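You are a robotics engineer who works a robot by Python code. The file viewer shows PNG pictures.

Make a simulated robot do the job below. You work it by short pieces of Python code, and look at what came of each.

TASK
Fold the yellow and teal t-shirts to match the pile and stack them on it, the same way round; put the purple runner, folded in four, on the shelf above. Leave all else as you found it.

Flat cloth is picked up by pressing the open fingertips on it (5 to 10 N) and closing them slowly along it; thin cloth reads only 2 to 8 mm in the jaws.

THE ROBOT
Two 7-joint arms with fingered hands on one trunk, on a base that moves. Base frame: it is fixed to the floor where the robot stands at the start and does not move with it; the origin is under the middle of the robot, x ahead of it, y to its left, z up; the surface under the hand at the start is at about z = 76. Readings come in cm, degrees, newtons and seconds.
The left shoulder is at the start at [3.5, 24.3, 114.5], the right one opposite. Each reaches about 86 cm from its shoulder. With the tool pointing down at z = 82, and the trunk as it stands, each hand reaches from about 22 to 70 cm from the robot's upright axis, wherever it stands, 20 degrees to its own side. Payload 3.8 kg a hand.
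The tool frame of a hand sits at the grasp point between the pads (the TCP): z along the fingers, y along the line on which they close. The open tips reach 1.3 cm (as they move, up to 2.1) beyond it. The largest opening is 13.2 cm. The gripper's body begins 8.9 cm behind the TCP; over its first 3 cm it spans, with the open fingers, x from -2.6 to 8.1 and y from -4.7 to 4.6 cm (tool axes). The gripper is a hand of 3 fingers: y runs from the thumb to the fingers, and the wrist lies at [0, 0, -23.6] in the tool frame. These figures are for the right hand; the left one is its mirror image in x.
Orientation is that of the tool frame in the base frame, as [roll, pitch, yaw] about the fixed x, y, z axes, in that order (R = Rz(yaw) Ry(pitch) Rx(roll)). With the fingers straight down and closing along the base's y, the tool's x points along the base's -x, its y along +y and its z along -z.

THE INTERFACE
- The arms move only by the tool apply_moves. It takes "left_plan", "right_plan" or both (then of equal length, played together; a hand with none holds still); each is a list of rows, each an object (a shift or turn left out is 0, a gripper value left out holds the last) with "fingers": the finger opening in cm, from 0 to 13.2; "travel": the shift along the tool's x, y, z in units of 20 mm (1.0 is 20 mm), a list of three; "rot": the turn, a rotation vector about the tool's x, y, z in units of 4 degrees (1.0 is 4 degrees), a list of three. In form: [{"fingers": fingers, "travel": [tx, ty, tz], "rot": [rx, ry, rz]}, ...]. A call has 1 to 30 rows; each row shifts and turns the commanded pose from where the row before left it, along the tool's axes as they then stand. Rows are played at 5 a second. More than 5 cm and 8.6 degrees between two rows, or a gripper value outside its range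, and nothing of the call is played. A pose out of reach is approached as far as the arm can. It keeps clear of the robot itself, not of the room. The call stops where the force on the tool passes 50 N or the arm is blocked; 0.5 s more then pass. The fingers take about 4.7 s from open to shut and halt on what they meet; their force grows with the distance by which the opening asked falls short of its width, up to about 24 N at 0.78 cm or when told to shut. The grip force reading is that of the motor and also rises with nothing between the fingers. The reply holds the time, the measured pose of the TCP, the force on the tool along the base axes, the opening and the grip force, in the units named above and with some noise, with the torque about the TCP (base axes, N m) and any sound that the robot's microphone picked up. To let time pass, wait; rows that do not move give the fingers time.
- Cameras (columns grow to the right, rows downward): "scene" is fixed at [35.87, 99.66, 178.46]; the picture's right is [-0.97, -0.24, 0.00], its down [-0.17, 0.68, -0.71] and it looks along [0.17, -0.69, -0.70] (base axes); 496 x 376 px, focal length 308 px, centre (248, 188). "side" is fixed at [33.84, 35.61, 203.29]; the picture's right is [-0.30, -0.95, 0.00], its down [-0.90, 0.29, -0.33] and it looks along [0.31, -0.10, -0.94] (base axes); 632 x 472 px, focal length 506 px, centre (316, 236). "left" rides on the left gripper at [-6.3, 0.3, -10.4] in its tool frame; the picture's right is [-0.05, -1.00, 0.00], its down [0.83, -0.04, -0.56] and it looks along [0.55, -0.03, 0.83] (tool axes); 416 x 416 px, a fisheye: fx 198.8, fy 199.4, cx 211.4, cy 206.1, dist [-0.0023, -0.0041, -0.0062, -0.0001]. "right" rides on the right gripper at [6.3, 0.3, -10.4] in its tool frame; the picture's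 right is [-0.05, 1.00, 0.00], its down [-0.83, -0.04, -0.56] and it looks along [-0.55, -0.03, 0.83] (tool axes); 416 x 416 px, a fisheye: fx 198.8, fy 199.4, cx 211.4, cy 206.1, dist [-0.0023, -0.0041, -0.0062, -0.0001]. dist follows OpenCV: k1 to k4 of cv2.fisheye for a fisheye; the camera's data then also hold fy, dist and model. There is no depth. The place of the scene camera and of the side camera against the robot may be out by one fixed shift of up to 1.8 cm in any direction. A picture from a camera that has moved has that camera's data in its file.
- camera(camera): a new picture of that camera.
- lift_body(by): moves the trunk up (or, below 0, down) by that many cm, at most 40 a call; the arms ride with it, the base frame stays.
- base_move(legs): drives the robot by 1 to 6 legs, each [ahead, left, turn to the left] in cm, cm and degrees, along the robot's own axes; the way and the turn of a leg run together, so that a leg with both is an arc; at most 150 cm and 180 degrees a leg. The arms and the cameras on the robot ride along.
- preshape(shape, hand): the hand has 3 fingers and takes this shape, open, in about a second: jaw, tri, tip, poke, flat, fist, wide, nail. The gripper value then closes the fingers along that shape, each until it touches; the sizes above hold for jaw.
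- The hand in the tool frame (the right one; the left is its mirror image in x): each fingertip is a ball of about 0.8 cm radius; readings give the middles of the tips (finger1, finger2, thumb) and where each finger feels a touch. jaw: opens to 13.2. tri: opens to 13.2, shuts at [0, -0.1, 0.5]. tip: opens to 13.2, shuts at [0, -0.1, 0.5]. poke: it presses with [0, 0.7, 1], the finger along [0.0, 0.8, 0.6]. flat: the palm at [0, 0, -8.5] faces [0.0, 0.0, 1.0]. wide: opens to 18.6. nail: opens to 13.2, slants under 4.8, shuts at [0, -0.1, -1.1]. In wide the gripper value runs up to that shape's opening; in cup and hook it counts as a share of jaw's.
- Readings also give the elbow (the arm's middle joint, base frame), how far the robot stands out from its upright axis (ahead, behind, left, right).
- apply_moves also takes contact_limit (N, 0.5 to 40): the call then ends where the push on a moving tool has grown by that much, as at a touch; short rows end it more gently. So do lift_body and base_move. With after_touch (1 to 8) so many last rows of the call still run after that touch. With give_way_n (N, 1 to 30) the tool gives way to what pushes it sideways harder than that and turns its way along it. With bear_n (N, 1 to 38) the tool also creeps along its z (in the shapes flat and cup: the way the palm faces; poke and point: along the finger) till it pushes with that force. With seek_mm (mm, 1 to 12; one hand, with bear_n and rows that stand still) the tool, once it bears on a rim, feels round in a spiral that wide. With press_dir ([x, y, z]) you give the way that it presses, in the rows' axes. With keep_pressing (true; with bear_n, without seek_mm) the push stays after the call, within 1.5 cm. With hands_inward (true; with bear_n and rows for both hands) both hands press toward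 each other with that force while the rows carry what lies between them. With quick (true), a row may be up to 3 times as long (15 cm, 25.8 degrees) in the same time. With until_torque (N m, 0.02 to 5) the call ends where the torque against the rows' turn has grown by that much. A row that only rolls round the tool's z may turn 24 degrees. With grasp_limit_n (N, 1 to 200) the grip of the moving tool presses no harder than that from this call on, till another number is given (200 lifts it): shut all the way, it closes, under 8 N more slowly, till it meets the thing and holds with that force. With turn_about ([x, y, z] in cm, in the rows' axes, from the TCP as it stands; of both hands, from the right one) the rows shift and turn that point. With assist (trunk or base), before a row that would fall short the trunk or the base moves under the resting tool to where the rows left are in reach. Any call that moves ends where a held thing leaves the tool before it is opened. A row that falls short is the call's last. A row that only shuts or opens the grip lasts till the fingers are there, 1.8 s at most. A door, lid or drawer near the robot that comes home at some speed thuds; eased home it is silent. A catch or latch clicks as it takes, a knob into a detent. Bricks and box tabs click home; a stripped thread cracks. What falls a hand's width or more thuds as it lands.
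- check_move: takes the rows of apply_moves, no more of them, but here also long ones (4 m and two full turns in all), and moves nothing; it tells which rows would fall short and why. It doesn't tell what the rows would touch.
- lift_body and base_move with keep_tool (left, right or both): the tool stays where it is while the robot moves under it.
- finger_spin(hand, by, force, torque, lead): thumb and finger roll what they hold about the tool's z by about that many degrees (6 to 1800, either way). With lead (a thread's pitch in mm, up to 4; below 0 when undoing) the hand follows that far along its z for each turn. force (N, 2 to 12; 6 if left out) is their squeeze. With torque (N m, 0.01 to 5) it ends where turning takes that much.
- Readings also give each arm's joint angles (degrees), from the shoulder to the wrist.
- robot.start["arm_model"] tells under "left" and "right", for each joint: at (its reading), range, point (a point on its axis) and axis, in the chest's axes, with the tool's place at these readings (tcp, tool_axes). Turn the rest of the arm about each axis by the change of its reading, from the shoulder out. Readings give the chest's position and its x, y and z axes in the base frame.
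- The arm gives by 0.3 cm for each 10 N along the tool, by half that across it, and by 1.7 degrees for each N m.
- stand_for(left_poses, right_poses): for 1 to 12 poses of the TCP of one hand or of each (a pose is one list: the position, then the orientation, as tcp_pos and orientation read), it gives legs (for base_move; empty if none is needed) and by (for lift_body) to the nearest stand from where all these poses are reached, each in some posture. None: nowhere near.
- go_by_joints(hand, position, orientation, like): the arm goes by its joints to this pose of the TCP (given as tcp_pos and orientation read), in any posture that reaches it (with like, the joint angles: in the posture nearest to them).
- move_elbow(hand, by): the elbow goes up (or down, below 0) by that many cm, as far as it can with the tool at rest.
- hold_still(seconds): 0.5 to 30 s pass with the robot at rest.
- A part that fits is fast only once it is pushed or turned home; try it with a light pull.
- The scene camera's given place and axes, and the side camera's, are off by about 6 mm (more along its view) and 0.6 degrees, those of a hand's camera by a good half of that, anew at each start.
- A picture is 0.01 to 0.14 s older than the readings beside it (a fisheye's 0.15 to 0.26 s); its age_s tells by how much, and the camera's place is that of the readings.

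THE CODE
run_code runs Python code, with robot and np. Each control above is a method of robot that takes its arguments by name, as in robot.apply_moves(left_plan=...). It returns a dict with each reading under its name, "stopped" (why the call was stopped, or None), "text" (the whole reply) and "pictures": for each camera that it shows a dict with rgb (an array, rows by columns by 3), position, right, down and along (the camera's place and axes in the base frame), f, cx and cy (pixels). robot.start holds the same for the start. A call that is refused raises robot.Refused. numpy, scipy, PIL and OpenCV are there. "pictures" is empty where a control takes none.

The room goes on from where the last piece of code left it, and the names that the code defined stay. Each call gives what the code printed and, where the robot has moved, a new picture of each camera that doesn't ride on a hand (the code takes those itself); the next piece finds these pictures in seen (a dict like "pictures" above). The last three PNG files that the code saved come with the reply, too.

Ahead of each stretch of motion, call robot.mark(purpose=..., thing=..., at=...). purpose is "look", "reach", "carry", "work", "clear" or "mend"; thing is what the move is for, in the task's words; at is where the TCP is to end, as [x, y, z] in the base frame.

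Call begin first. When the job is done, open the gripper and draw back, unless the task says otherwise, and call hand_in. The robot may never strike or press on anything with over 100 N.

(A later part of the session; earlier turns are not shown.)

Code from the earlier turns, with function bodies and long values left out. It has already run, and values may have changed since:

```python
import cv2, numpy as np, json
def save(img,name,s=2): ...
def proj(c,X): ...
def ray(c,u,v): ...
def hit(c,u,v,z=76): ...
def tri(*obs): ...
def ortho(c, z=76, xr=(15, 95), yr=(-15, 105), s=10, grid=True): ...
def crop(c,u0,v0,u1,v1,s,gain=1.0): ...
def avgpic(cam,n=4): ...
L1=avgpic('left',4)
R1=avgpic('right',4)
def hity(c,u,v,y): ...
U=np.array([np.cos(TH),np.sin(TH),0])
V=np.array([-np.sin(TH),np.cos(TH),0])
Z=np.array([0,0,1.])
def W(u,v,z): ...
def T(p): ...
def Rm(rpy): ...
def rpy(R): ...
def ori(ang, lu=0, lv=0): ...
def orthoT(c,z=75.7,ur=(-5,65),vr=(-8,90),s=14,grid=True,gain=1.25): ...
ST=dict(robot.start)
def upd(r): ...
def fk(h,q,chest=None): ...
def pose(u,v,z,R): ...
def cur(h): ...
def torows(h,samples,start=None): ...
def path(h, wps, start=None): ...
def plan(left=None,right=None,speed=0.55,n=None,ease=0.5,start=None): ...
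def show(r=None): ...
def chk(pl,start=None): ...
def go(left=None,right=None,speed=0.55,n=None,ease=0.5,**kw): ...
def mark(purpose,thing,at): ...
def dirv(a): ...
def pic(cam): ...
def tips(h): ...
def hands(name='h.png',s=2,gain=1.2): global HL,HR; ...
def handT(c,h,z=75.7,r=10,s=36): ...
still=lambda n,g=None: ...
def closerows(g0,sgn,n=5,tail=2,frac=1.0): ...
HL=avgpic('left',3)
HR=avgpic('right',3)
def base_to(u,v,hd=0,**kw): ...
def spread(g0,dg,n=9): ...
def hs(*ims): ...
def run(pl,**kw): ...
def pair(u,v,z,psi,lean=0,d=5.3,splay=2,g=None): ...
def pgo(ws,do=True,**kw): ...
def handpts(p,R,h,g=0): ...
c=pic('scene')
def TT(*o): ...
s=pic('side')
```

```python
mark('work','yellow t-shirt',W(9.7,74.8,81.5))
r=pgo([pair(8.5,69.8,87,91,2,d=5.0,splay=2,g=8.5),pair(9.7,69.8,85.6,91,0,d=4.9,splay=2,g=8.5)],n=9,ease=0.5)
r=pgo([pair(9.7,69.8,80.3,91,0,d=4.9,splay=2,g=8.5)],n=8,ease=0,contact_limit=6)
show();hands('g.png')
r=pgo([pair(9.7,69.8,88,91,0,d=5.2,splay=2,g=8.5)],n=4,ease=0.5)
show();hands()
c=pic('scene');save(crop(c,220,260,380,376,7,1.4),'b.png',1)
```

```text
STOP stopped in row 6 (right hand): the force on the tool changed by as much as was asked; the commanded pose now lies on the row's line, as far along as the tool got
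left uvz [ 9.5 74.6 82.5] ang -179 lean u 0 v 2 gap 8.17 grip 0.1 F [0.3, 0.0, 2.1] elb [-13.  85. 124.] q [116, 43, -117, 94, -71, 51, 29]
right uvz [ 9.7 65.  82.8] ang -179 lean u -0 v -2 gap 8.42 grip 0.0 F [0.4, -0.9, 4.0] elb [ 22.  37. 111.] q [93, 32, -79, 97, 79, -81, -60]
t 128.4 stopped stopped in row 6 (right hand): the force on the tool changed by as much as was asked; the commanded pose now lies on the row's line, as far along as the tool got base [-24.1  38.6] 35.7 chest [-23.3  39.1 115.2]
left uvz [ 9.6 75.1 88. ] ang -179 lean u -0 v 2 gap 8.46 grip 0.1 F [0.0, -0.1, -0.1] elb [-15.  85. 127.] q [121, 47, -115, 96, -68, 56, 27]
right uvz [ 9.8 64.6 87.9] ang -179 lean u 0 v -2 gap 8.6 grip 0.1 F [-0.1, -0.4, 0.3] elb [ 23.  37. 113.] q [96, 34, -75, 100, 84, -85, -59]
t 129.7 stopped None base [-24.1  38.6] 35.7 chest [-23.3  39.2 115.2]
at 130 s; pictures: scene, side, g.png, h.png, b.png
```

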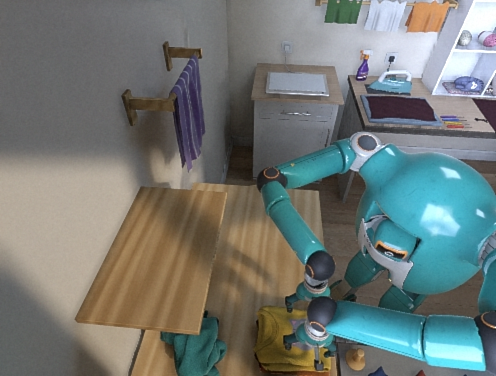

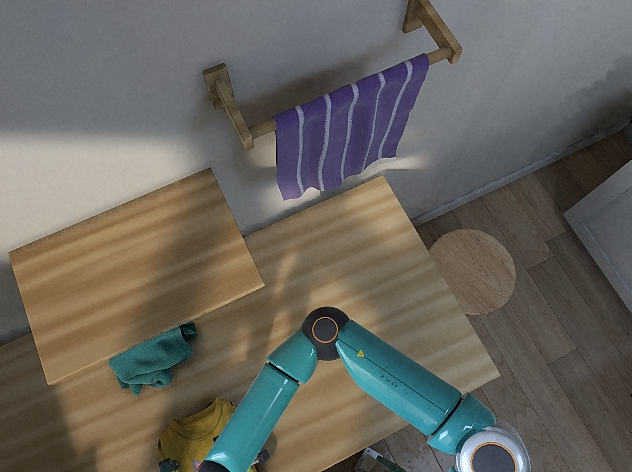

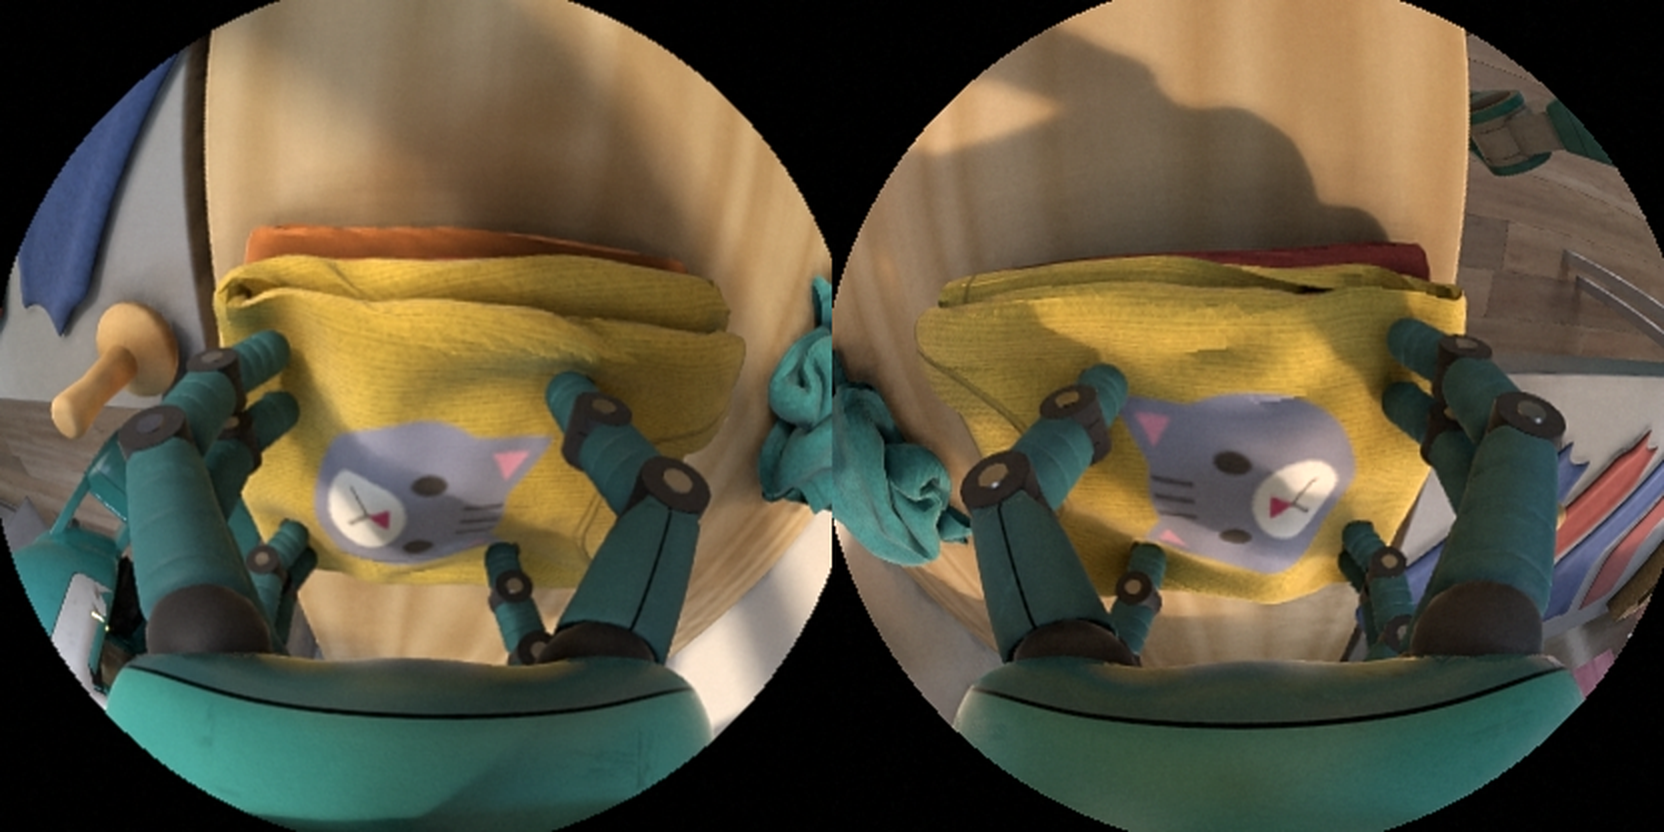

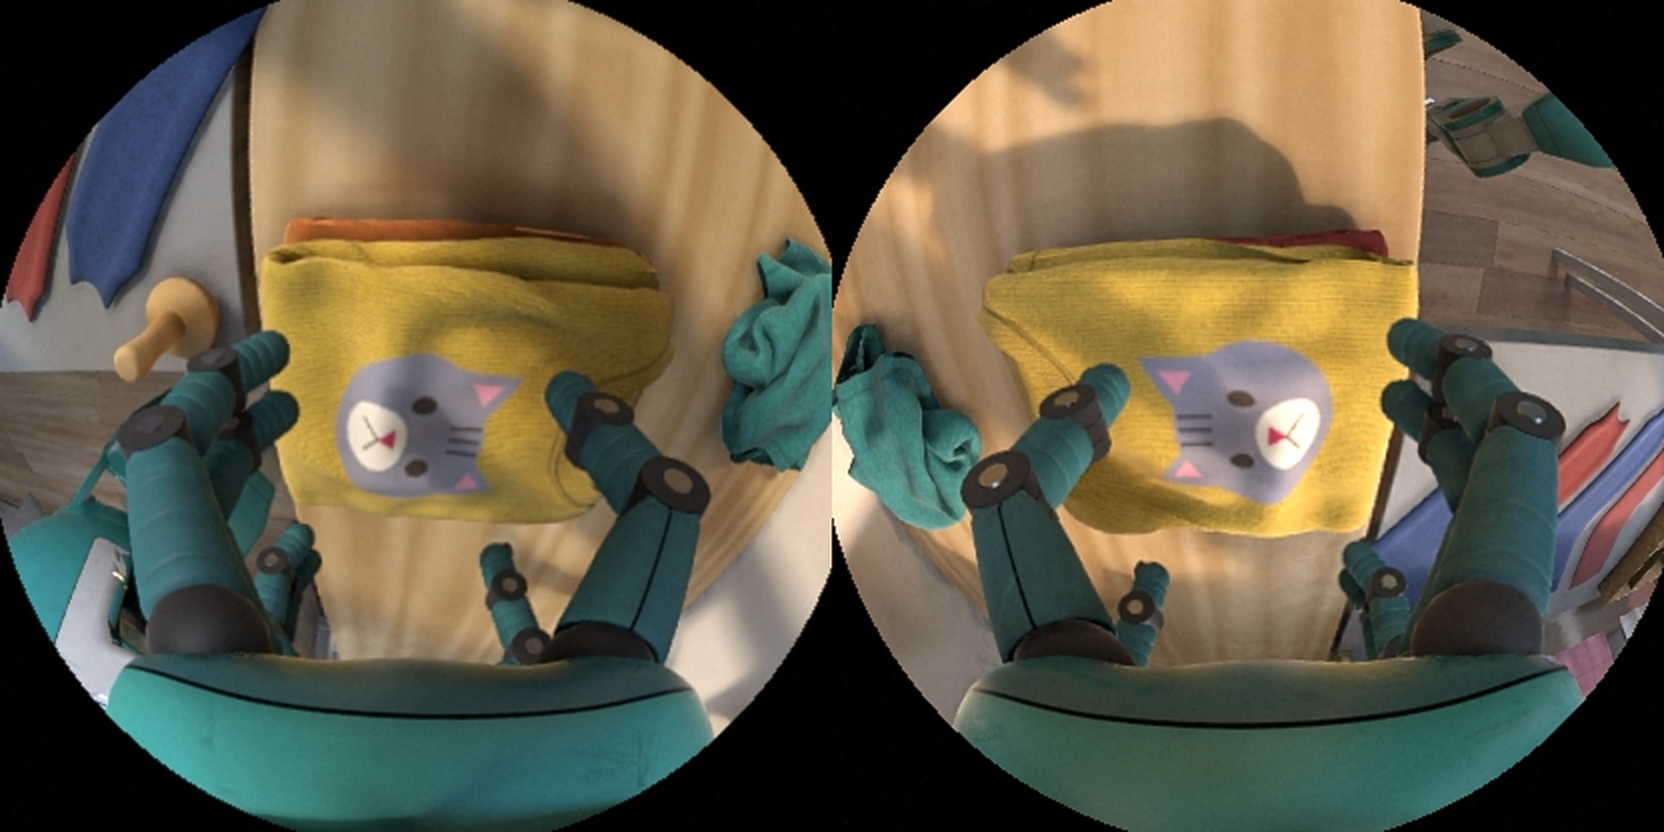

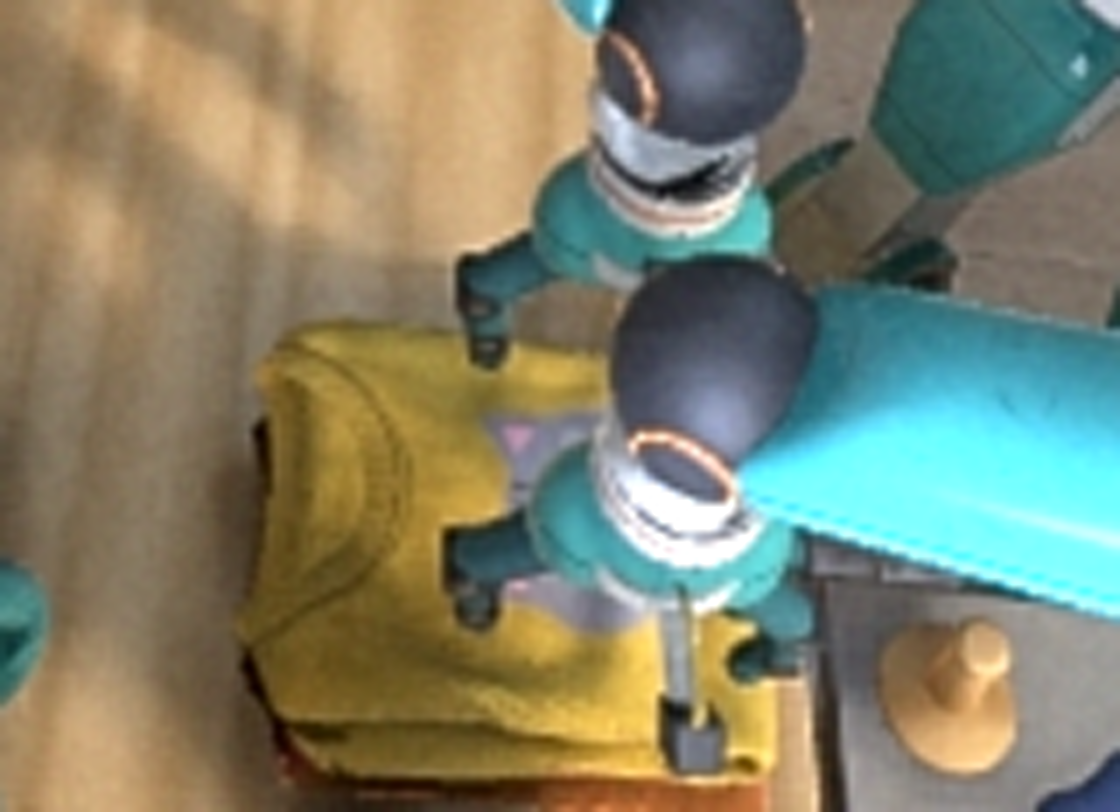

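```python
print('nose',TT((HL,388/2,441/2),(HR,(1275-832)/2,436/2)),'earR',TT((HL,467/2,483/2),(HR,(1172-832)/2,380/2)),'earL',TT((HL,487/2,394/2),(HR,(1186-832)/2,471/2)))
s=avgpic('side',6);c=avgpic('scene',6);HL=avgpic('left',3);HR=avgpic('right',3)
save(hs(orthoT(s,z=79.5,ur=(28,56),vr=(58,90),s=24,gain=1.9),orthoT(c,z=79.5,ur=(28,56),vr=(58,90),s=24,gain=1.7)),'a.png',1)
save(hs(crop(HL,345,110,416,250,7,1.5),crop(HR,0,150,90,275,7.8,1.5)),'b.png',1)
save(hs(orthoT(L1,z=79.5,ur=(28,56),vr=(58,90),s=24,gain=1.6),orthoT(R1,z=79.5,ur=(28,56),vr=(58,90),s=24,gain=1.5)),'c.png',1)
```

```text
nose (array([ 8.7, 69.7, 83.6]), [0.33, 0.33]) earR (array([13. , 66.6, 83.3]), [0.42, 0.42]) earL (array([13.2, 72.1, 83.1]), [0.44, 0.44])
at 130 s; pictures: a.png, b.png, c.png
```

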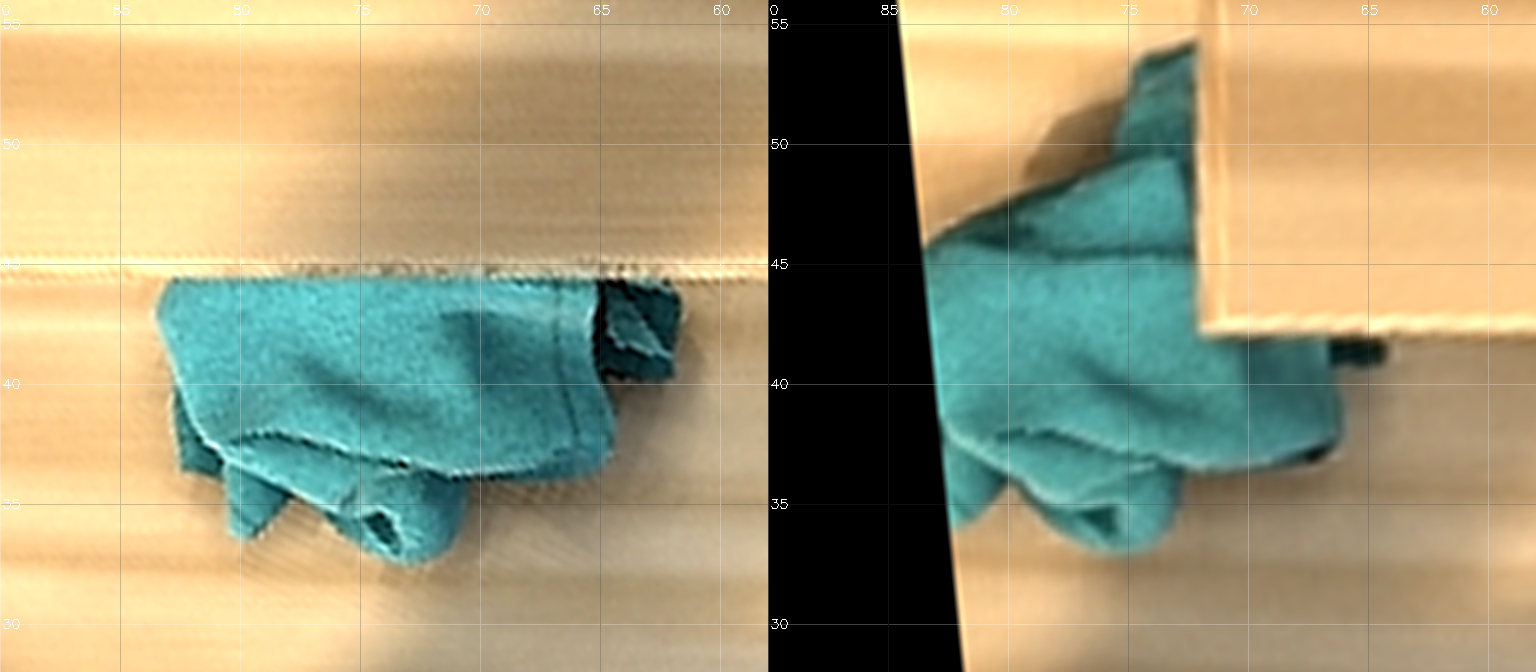

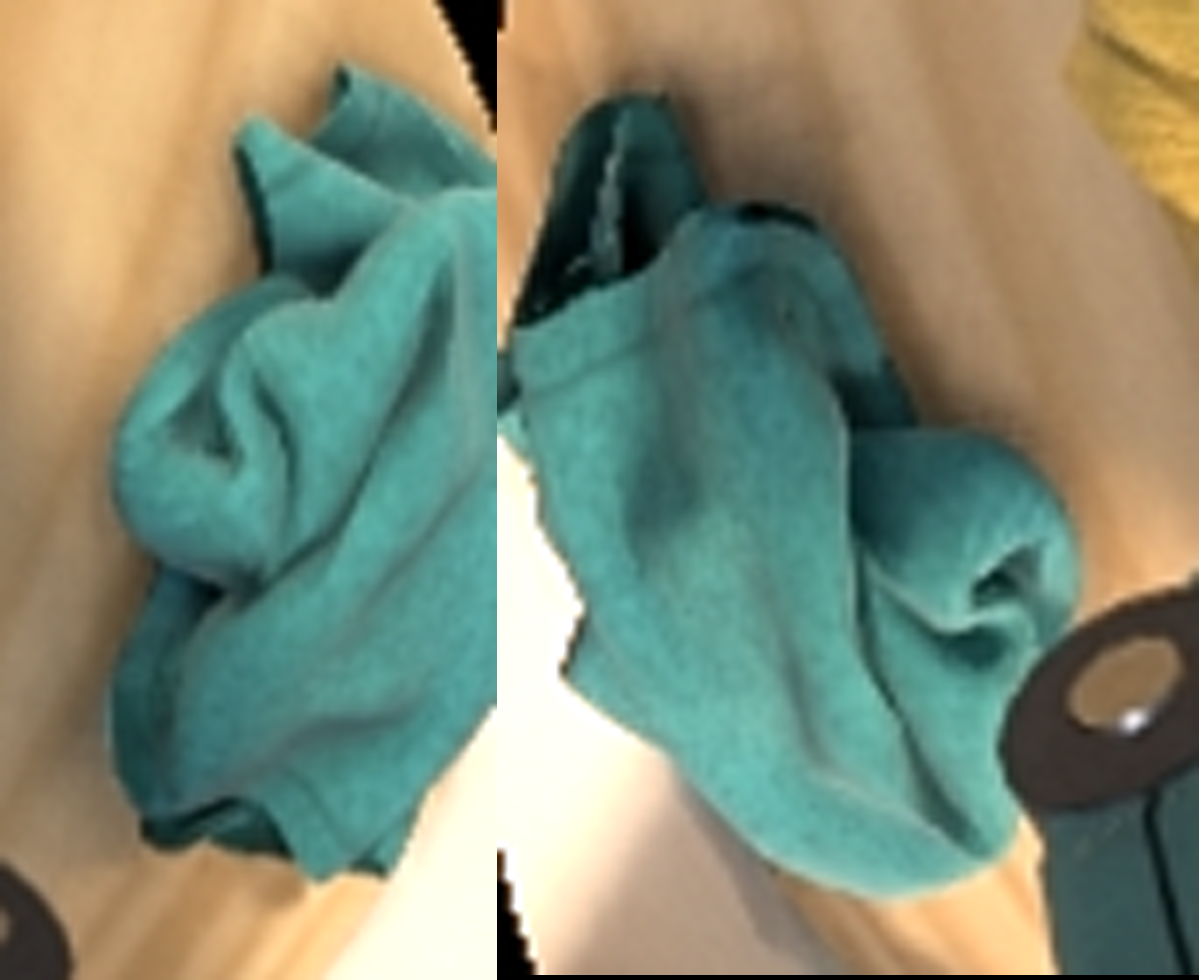

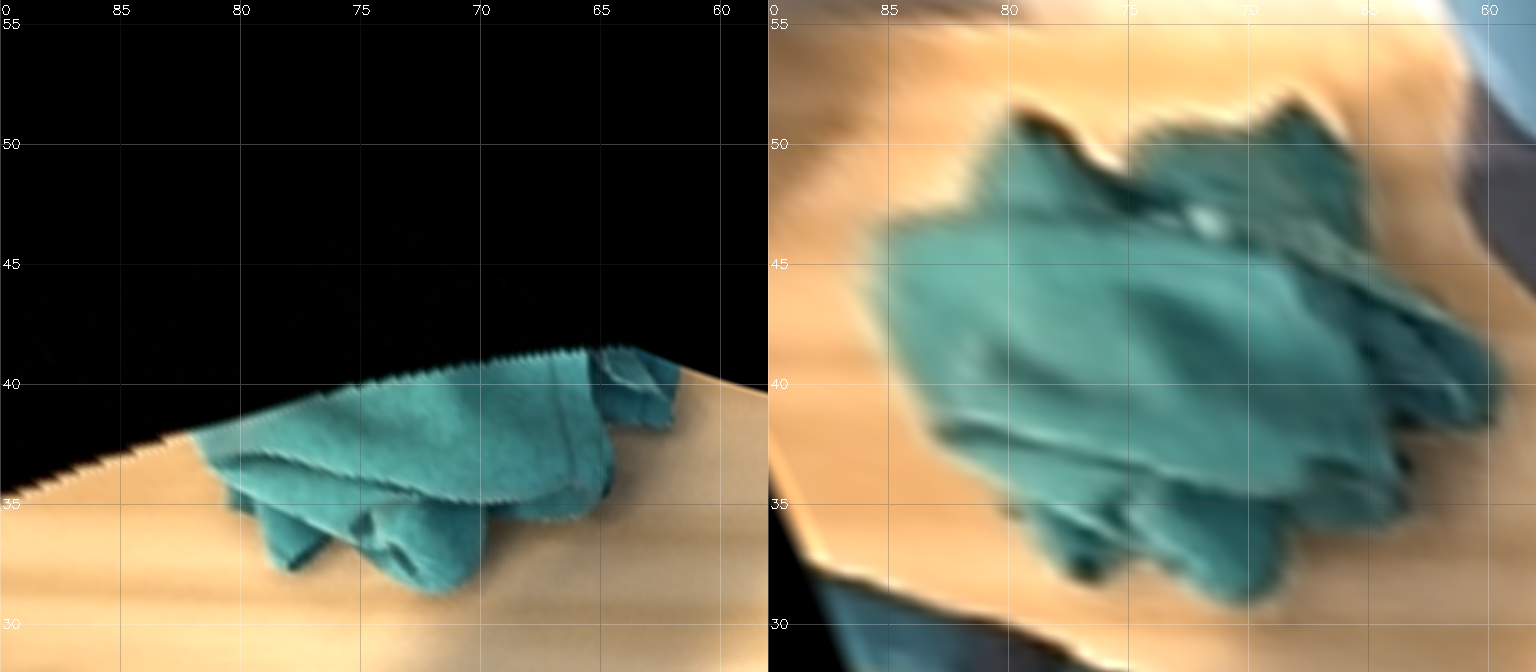

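```python
wr=[(W(20,60,90),ori(180,-15,0),4),(W(36,58,88),ori(180,-36,-5),4)]
chk(plan(None,wr,n=12))
mark('reach','teal t-shirt',W(40,65,80))
r=go(None,wr,n=12,ease=0.7);show()
HR=avgpic('right',3)
save(crop(HR,0,20,300,300,4.5,1.5),'a.png',1)
```

```text
every row is in reach
right fingertips at the last pose, as now bent (base frame): [[52.1, 51.7, 84.4], [51.6, 54.1, 84.6], [59.9, 53.8, 90.6]]
left uvz [ 9.6 75.1 88. ] ang -179 lean u -0 v 2 gap 8.46 grip 0.0 F [-0.1, 0.0, 0.0] elb [-15.  85. 127.] q [121, 47, -115, 96, -68, 56, 27]
right uvz [36.  58.  87.9] ang 178 lean u -36 v -6 gap 3.96 grip 0.0 F [0.0, -0.1, 0.1] elb [ 26.  28. 116.] q [96, 52, -87, 99, 52, -80, -68]
t 132.5 stopped None base [-24.1  38.6] 35.7 chest [-23.3  39.2 115.1]
at 132 s; pictures: scene, side, a.png
```

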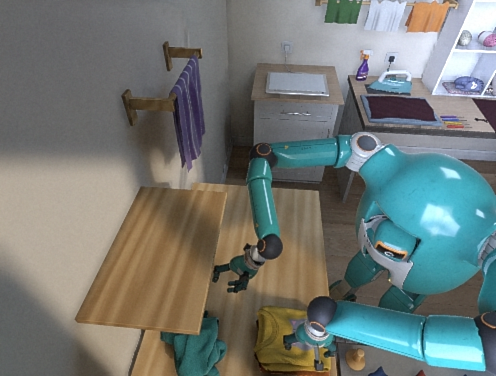

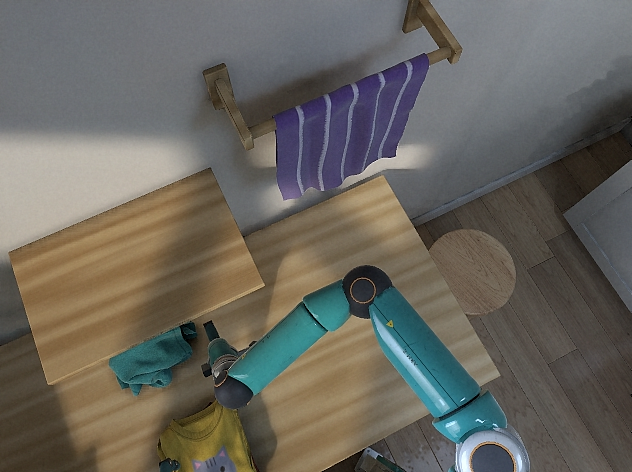

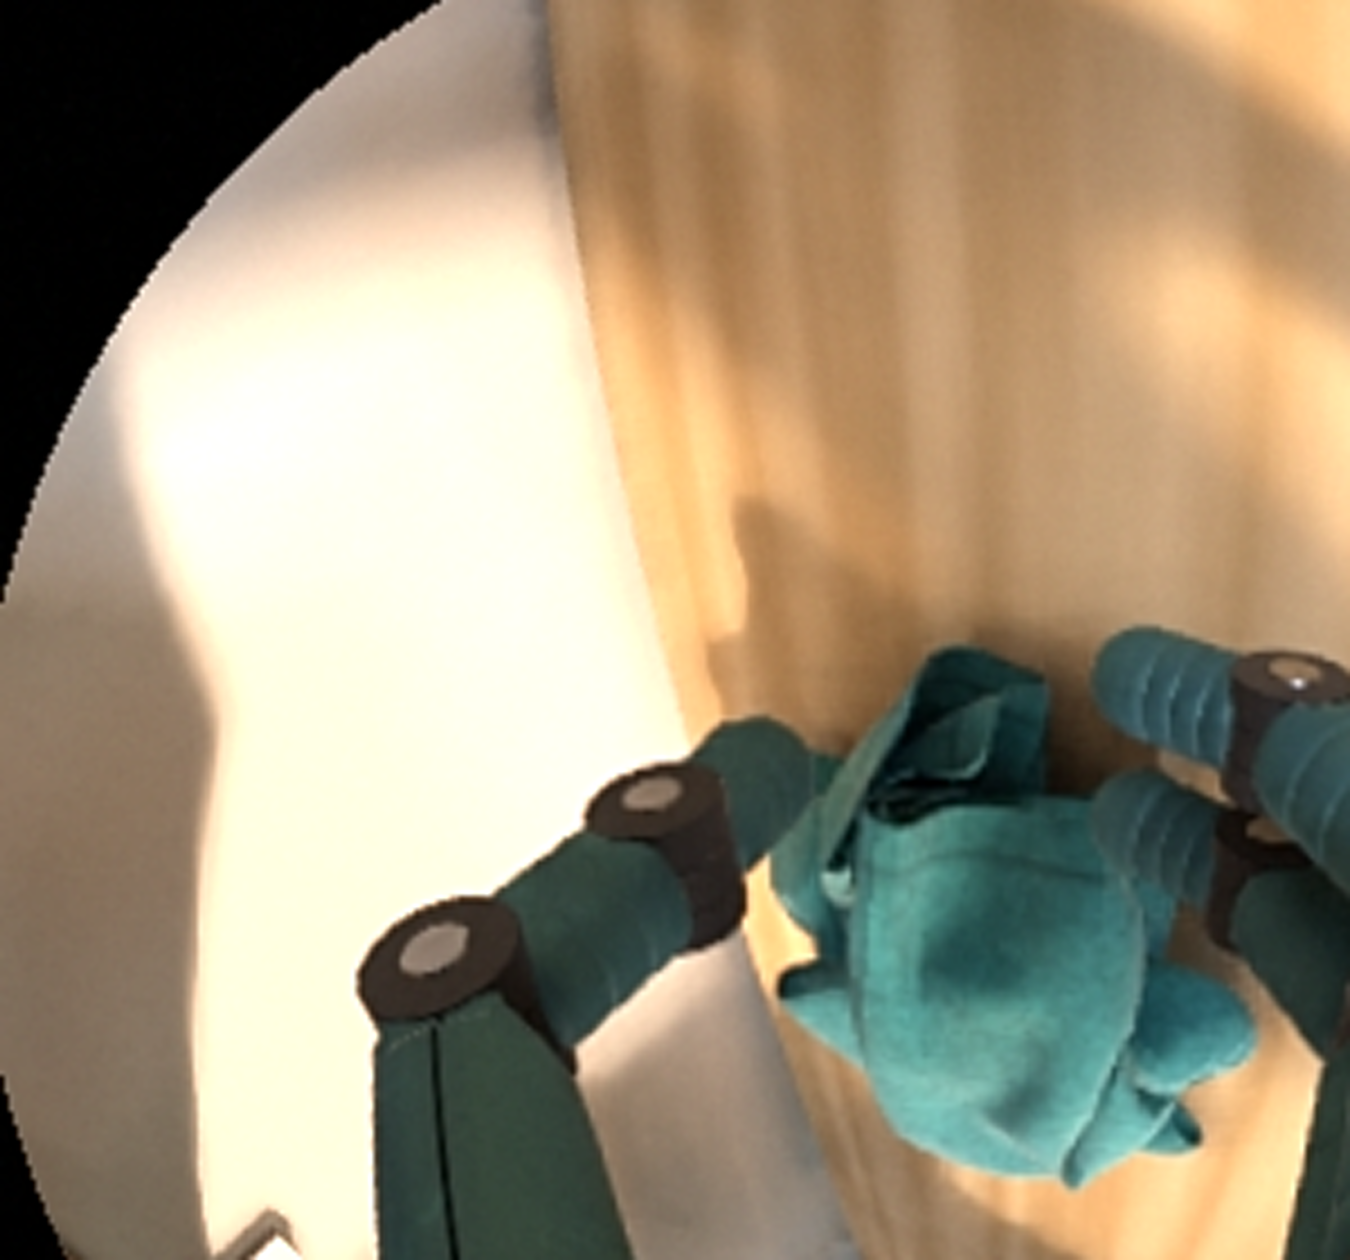

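```python
def gam(im,g=0.6): return (255*(im/255.0)**g).astype(np.uint8)
HR=avgpic('right',8)
save(gam(crop(HR,165,150,285,290,9,1.3),0.65),'a.png',1)
```

```text
at 132 s; pictures: a.png
```

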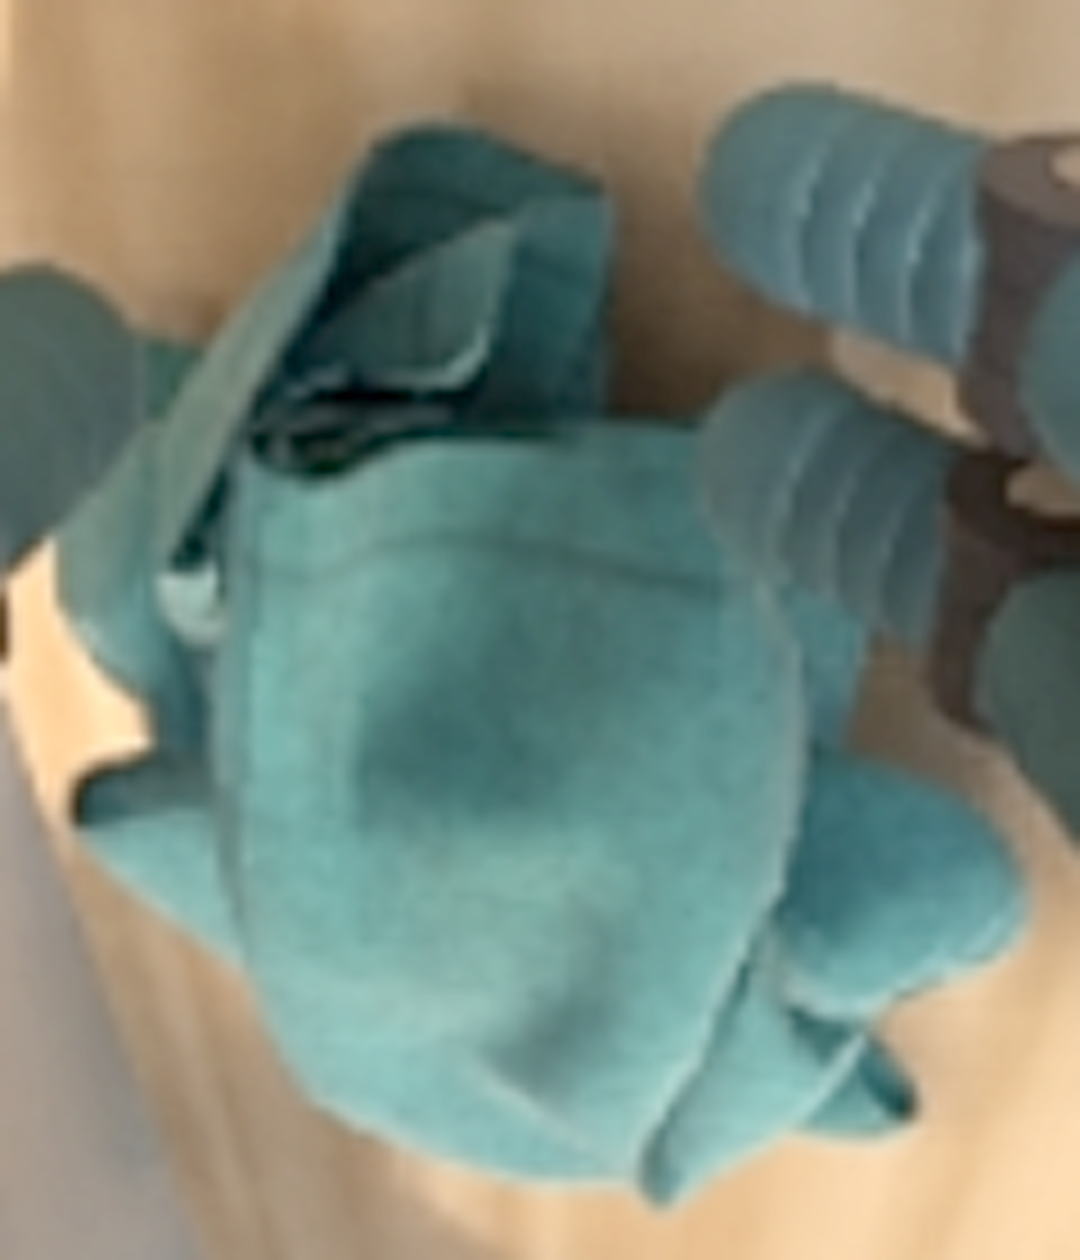

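```python
def frompx(c,u,v,z): 
    p=proj(c,W(u,v,z));return (c,p[0],p[1])
HL=avgpic('left',6);s=avgpic('side',6)
hr=lambda x,y:(HR,165+x/9,150+y/9)
print('stitch x crease',TT(hr(750,590),frompx(s,37,66.2,79.5)))
print('dark near corner',TT(hr(607,190),frompx(s,40.3,62,79.5)))
print('inner tip',TT(hr(520,222),frompx(s,41.3,62.2,79.5)))
print('far corner',TT(hr(245,445),(HL,390,235.7)))
for z in(79,80,81,82): print(z,T(hit(HR,165+245/9,150+445/9,z)).round(1),T(hit(HR,165+450/9,150+437/9,z)).round(1),T(hit(HR,165+450/9,150+532/9,z)).round(1),T(hit(*frompx(s,43,66.8,79.5),z)).round(1))
save(gam(crop(HL,350,170,416,260,12,1.3),0.7),'a.png',1)
```

```text
stitch x crease (array([37.1, 66.1, 79.9]), [0.16, 0.16])
dark near corner (array([40.7, 62.3, 77.5]), [0.03, 0.03])
inner tip (array([41.5, 62.4, 78.7]), [0.09, 0.09])
far corner (array([43.8, 65. , 81. ]), [0.63, 0.63])
79 [46.7 67.8 79. ] [42.5 66.1 79. ] [42.7 67.9 79. ] [43.1 66.9 79. ]
80 [45.7 66.8 80. ] [41.8 65.2 80. ] [41.9 66.9 80. ] [42.9 66.7 80. ]
81 [44.7 65.7 81. ] [41.  64.3 81. ] [41.1 65.9 81. ] [42.6 66.5 81. ]
82 [43.7 64.7 82. ] [40.2 63.4 82. ] [40.4 64.9 82. ] [42.4 66.3 82. ]
at 132 s; pictures: a.png
```

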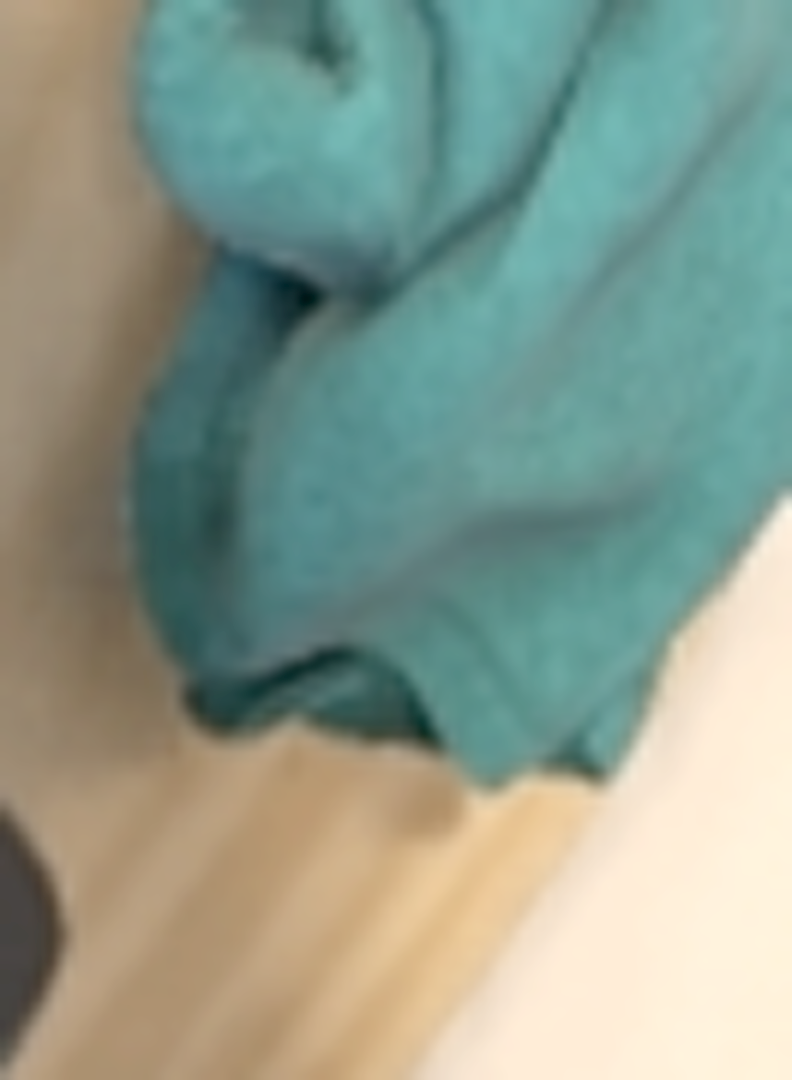

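```python
Rg=ori(90,-14,-38);cg=W(39.3,66.6,79.7)-0.45*Rg[:,2]
wr=[(cg-5.5*Rg[:,2],Rg,4),(cg,Rg,4)]
chk(plan(None,wr,n=16))
mark('reach','teal t-shirt',cg)
r=go(None,wr[:1],n=14,ease=0.6);show()
HR=pic('right');im=crop(HR,100,80,330,300,5,1.3)
for t in ST['right_fingertips']:
    q=proj(HR,cg+Rg@np.array(t));cv2.circle(im,(int((q[0]-100)*5),int((q[1]-80)*5)),40,(255,0,0),1)
save(gam(im,0.7),'a.png',1)
```

```text
every row is in reach
right fingertips at the last pose, as now bent (base frame): [[55.8, 64.3, 81.1], [58.2, 64.6, 81.7], [58.1, 60.1, 78.0]]
Traceback (most recent call last):
  File "code51", line 6, in <module>
    r=go(None,wr[:1],n=14,ease=0.6);show()
  File "code6", line 59, in go
    return run(plan(left,right,speed,n,ease),**kw)
  File "code28", line 6, in run
    r=upd(robot.apply_moves(**{k:v[i:i+30] for k,v in rows.items()},**kw))
          ~~~~~~~~~~~~~~~~~^^^^^^^^^^^^^^^^^^^^^^^^^^^^^^^^^^^^^^^^^^^^^^
Refused: row 5 steps farther than a row can; nothing moved
at 132 s; pictures: scene, side
```

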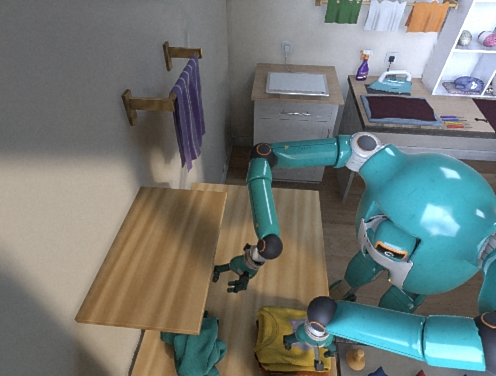

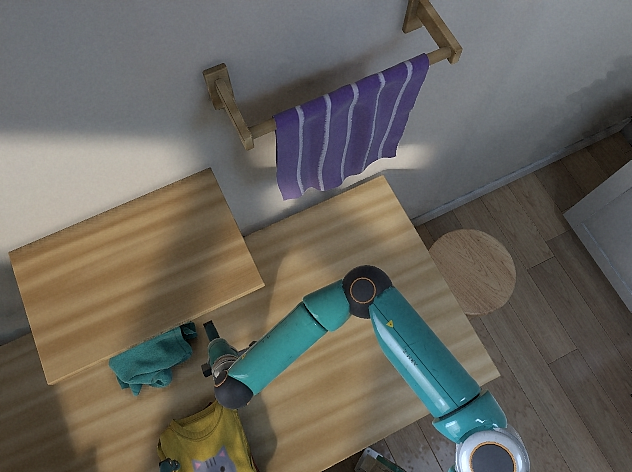

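```python
_plan=plan
def plan(left=None,right=None,speed=0.55,n=None,ease=0.5,start=None):
    while True:
        pl=_plan(left,right,speed,n,ease,start);ok=True
        for h,s in pl.items():
            for row in torows(h,s,None if start is None else start[h]):
                if np.linalg.norm(row['travel'])*2>4.8 or np.linalg.norm(row['rot'])*4>8.3: ok=False
        if ok: return pl
        n=len(s)+1
r=go(None,wr[:1],n=14,ease=0.5);show()
HR=pic('right');im=crop(HR,100,80,330,300,5,1.3)
for t in ST['right_fingertips']:
    q=proj(HR,cg+Rg@np.array(t));cv2.circle(im,(int((q[0]-100)*5),int((q[1]-80)*5)),40,(255,0,0),1)
save(gam(im,0.7),'a.png',1)
```

```text
left uvz [ 9.6 75.1 88. ] ang -179 lean u -0 v 2 gap 8.46 grip 0.2 F [-0.2, -0.2, 0.0] elb [-15.  85. 127.] q [121, 47, -115, 96, -68, 56, 27]
right uvz [37.9 63.1 84.2] ang 96 lean u -17 v -39 gap 3.96 grip 0.0 F [-0.2, -0.4, 0.4] elb [ 25.  20. 106.] q [70, 56, -59, 88, 64, -44, -5]
t 136.1 stopped None base [-24.1  38.6] 35.7 chest [-23.3  39.2 115.1]
at 136 s; pictures: scene, side, a.png
```

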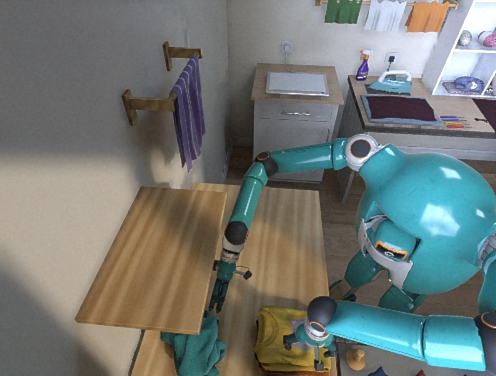

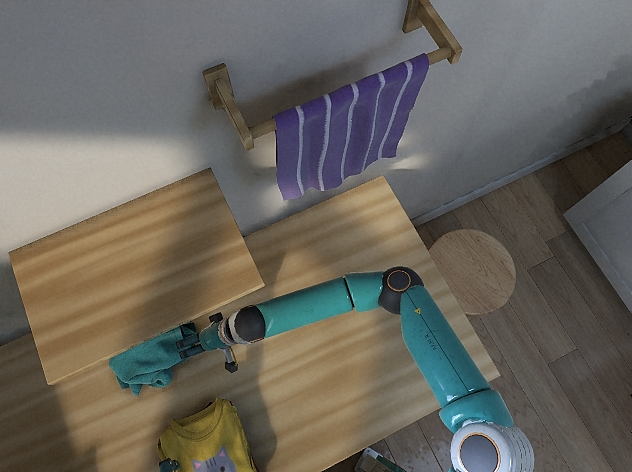

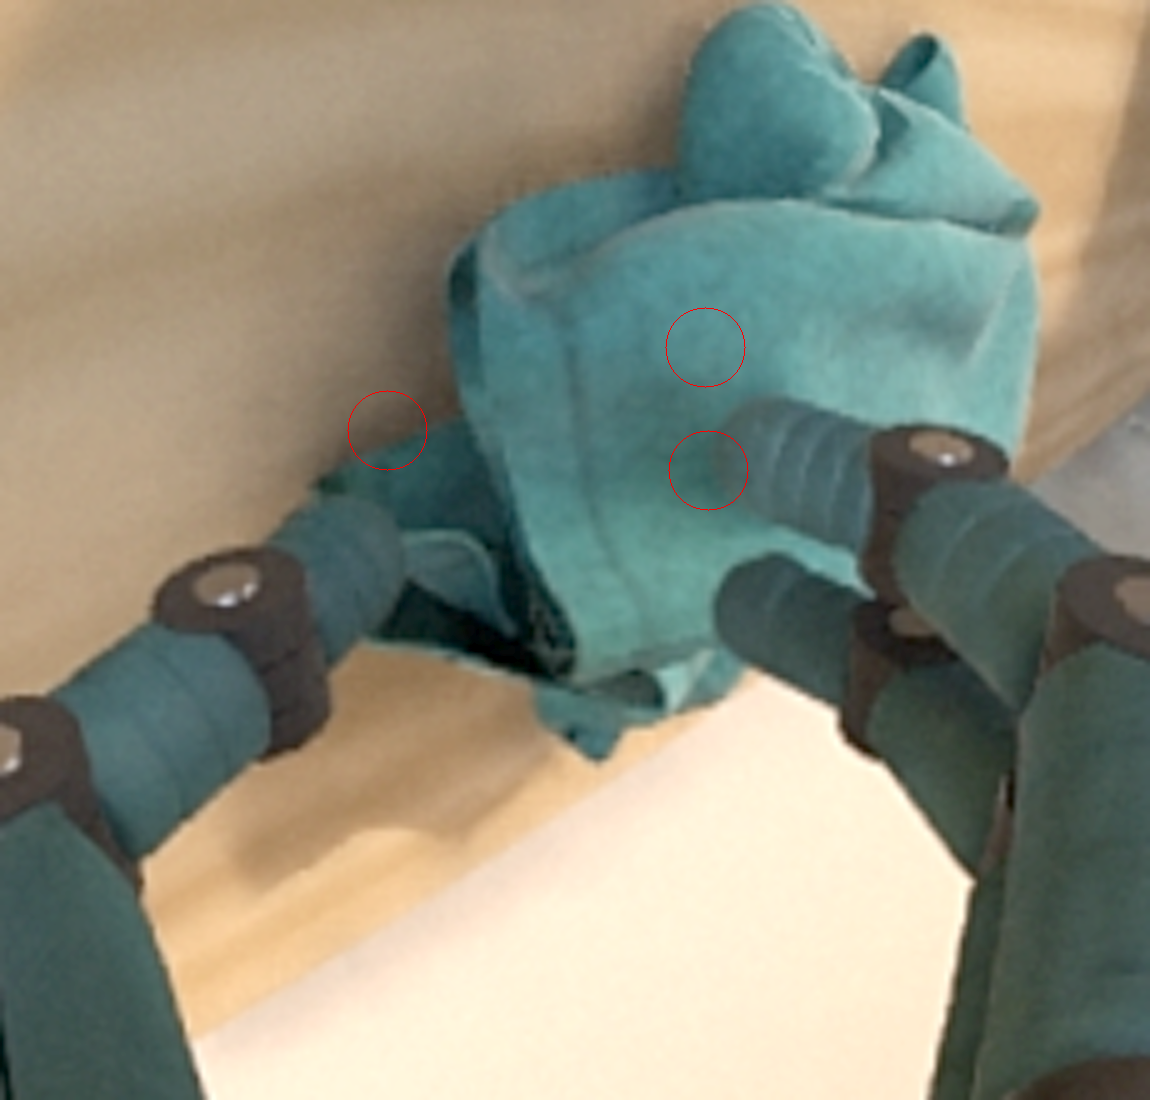

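```python
cg=cg-0.4*U+0.3*V-0.2*Z
r=go(None,[(cg,Rg,4)],n=6,ease=0.6,contact_limit=8)
r=upd(robot.apply_moves(right_plan=[{'fingers':float(g)} for g in (3.3,2.6,1.9,1.2,0.5,0,0,0)]))
show();HR=pic('right');save(gam(crop(HR,100,80,330,300,5,1.3),0.7),'a.png',1)
```

```text
left uvz [ 9.6 75.1 88. ] ang -179 lean u -0 v 2 gap 8.46 grip 0.0 F [0.0, -0.1, 0.1] elb [-15.  85. 127.] q [121, 47, -115, 96, -68, 56, 27]
right uvz [38.8 66.6 79.9] ang 96 lean u -16 v -39 gap 0.65 grip 24.1 F [-0.3, -0.2, 0.4] elb [ 24.  24. 104.] q [70, 47, -61, 76, 64, -40, -10]
t 141.0 stopped None base [-24.1  38.6] 35.7 chest [-23.3  39.2 115.1]
at 141 s; pictures: scene, side, a.png
```

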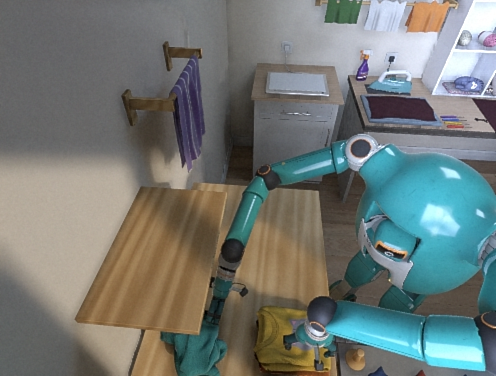

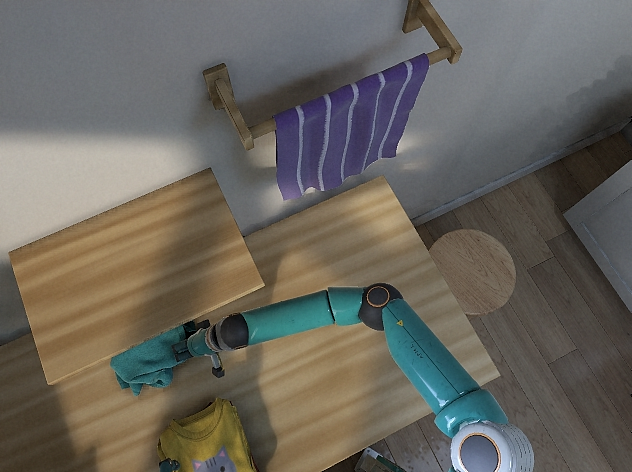

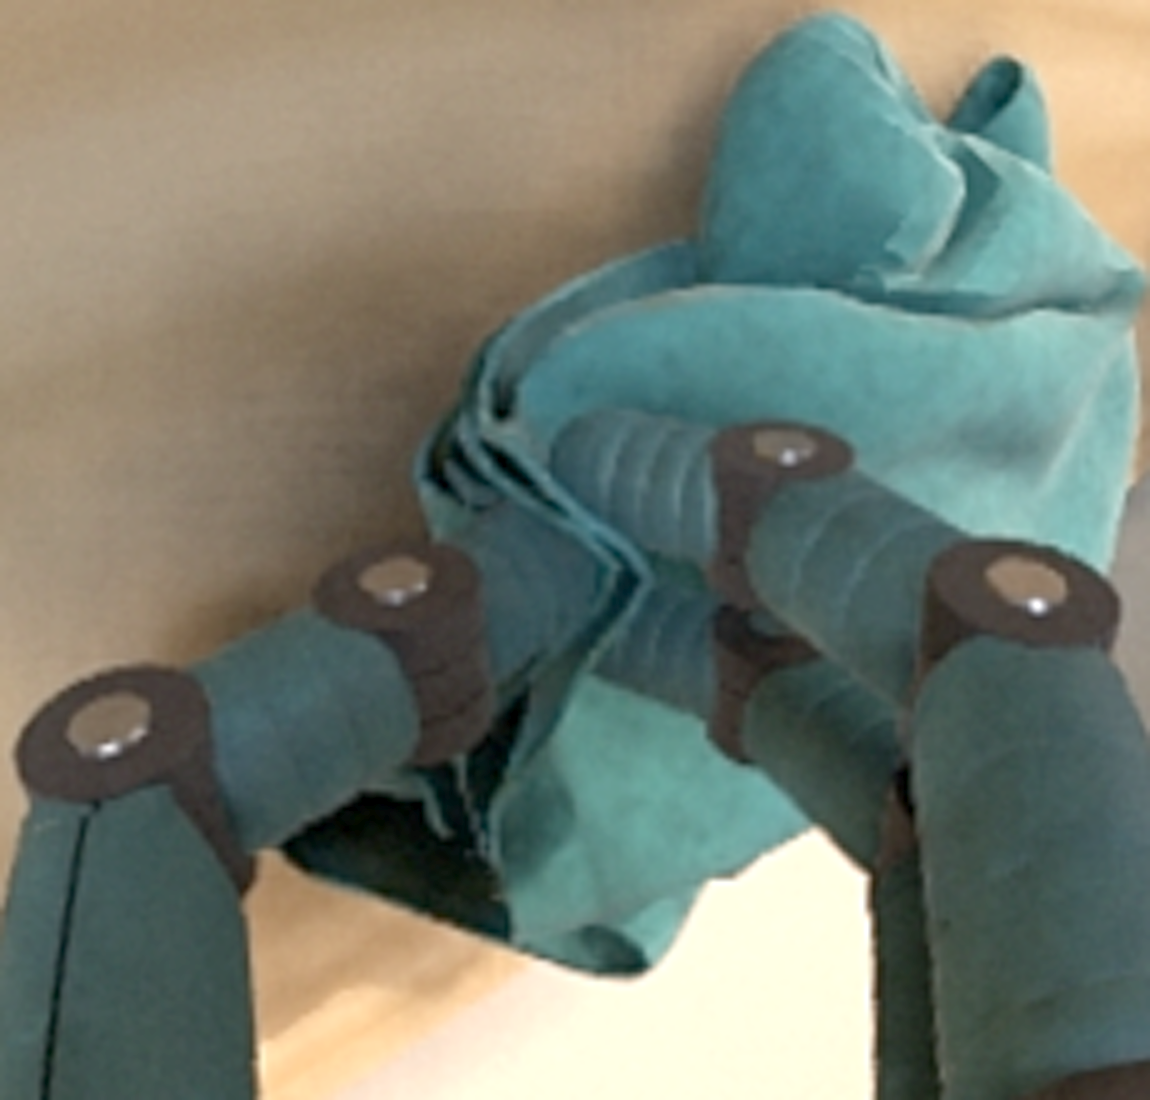

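```python
wr=[(W(39,58,83),ori(92,-12,-42)),(W(37,38,88),ori(95,-15,-35)),(W(29,31,106),ori(100,-22,-30)),(W(21,31,128),ori(105,-32,-28))]
pl=plan(None,wr,n=28,ease=0.6);chk(pl)
```

```text
every row is in reach
right fingertips at the last pose, as now bent (base frame): [[43.5, 24.9, 127.3], [45.3, 25.6, 128.7], [44.8, 24.1, 127.9]]
at 141 s; pictures: scene, side
```

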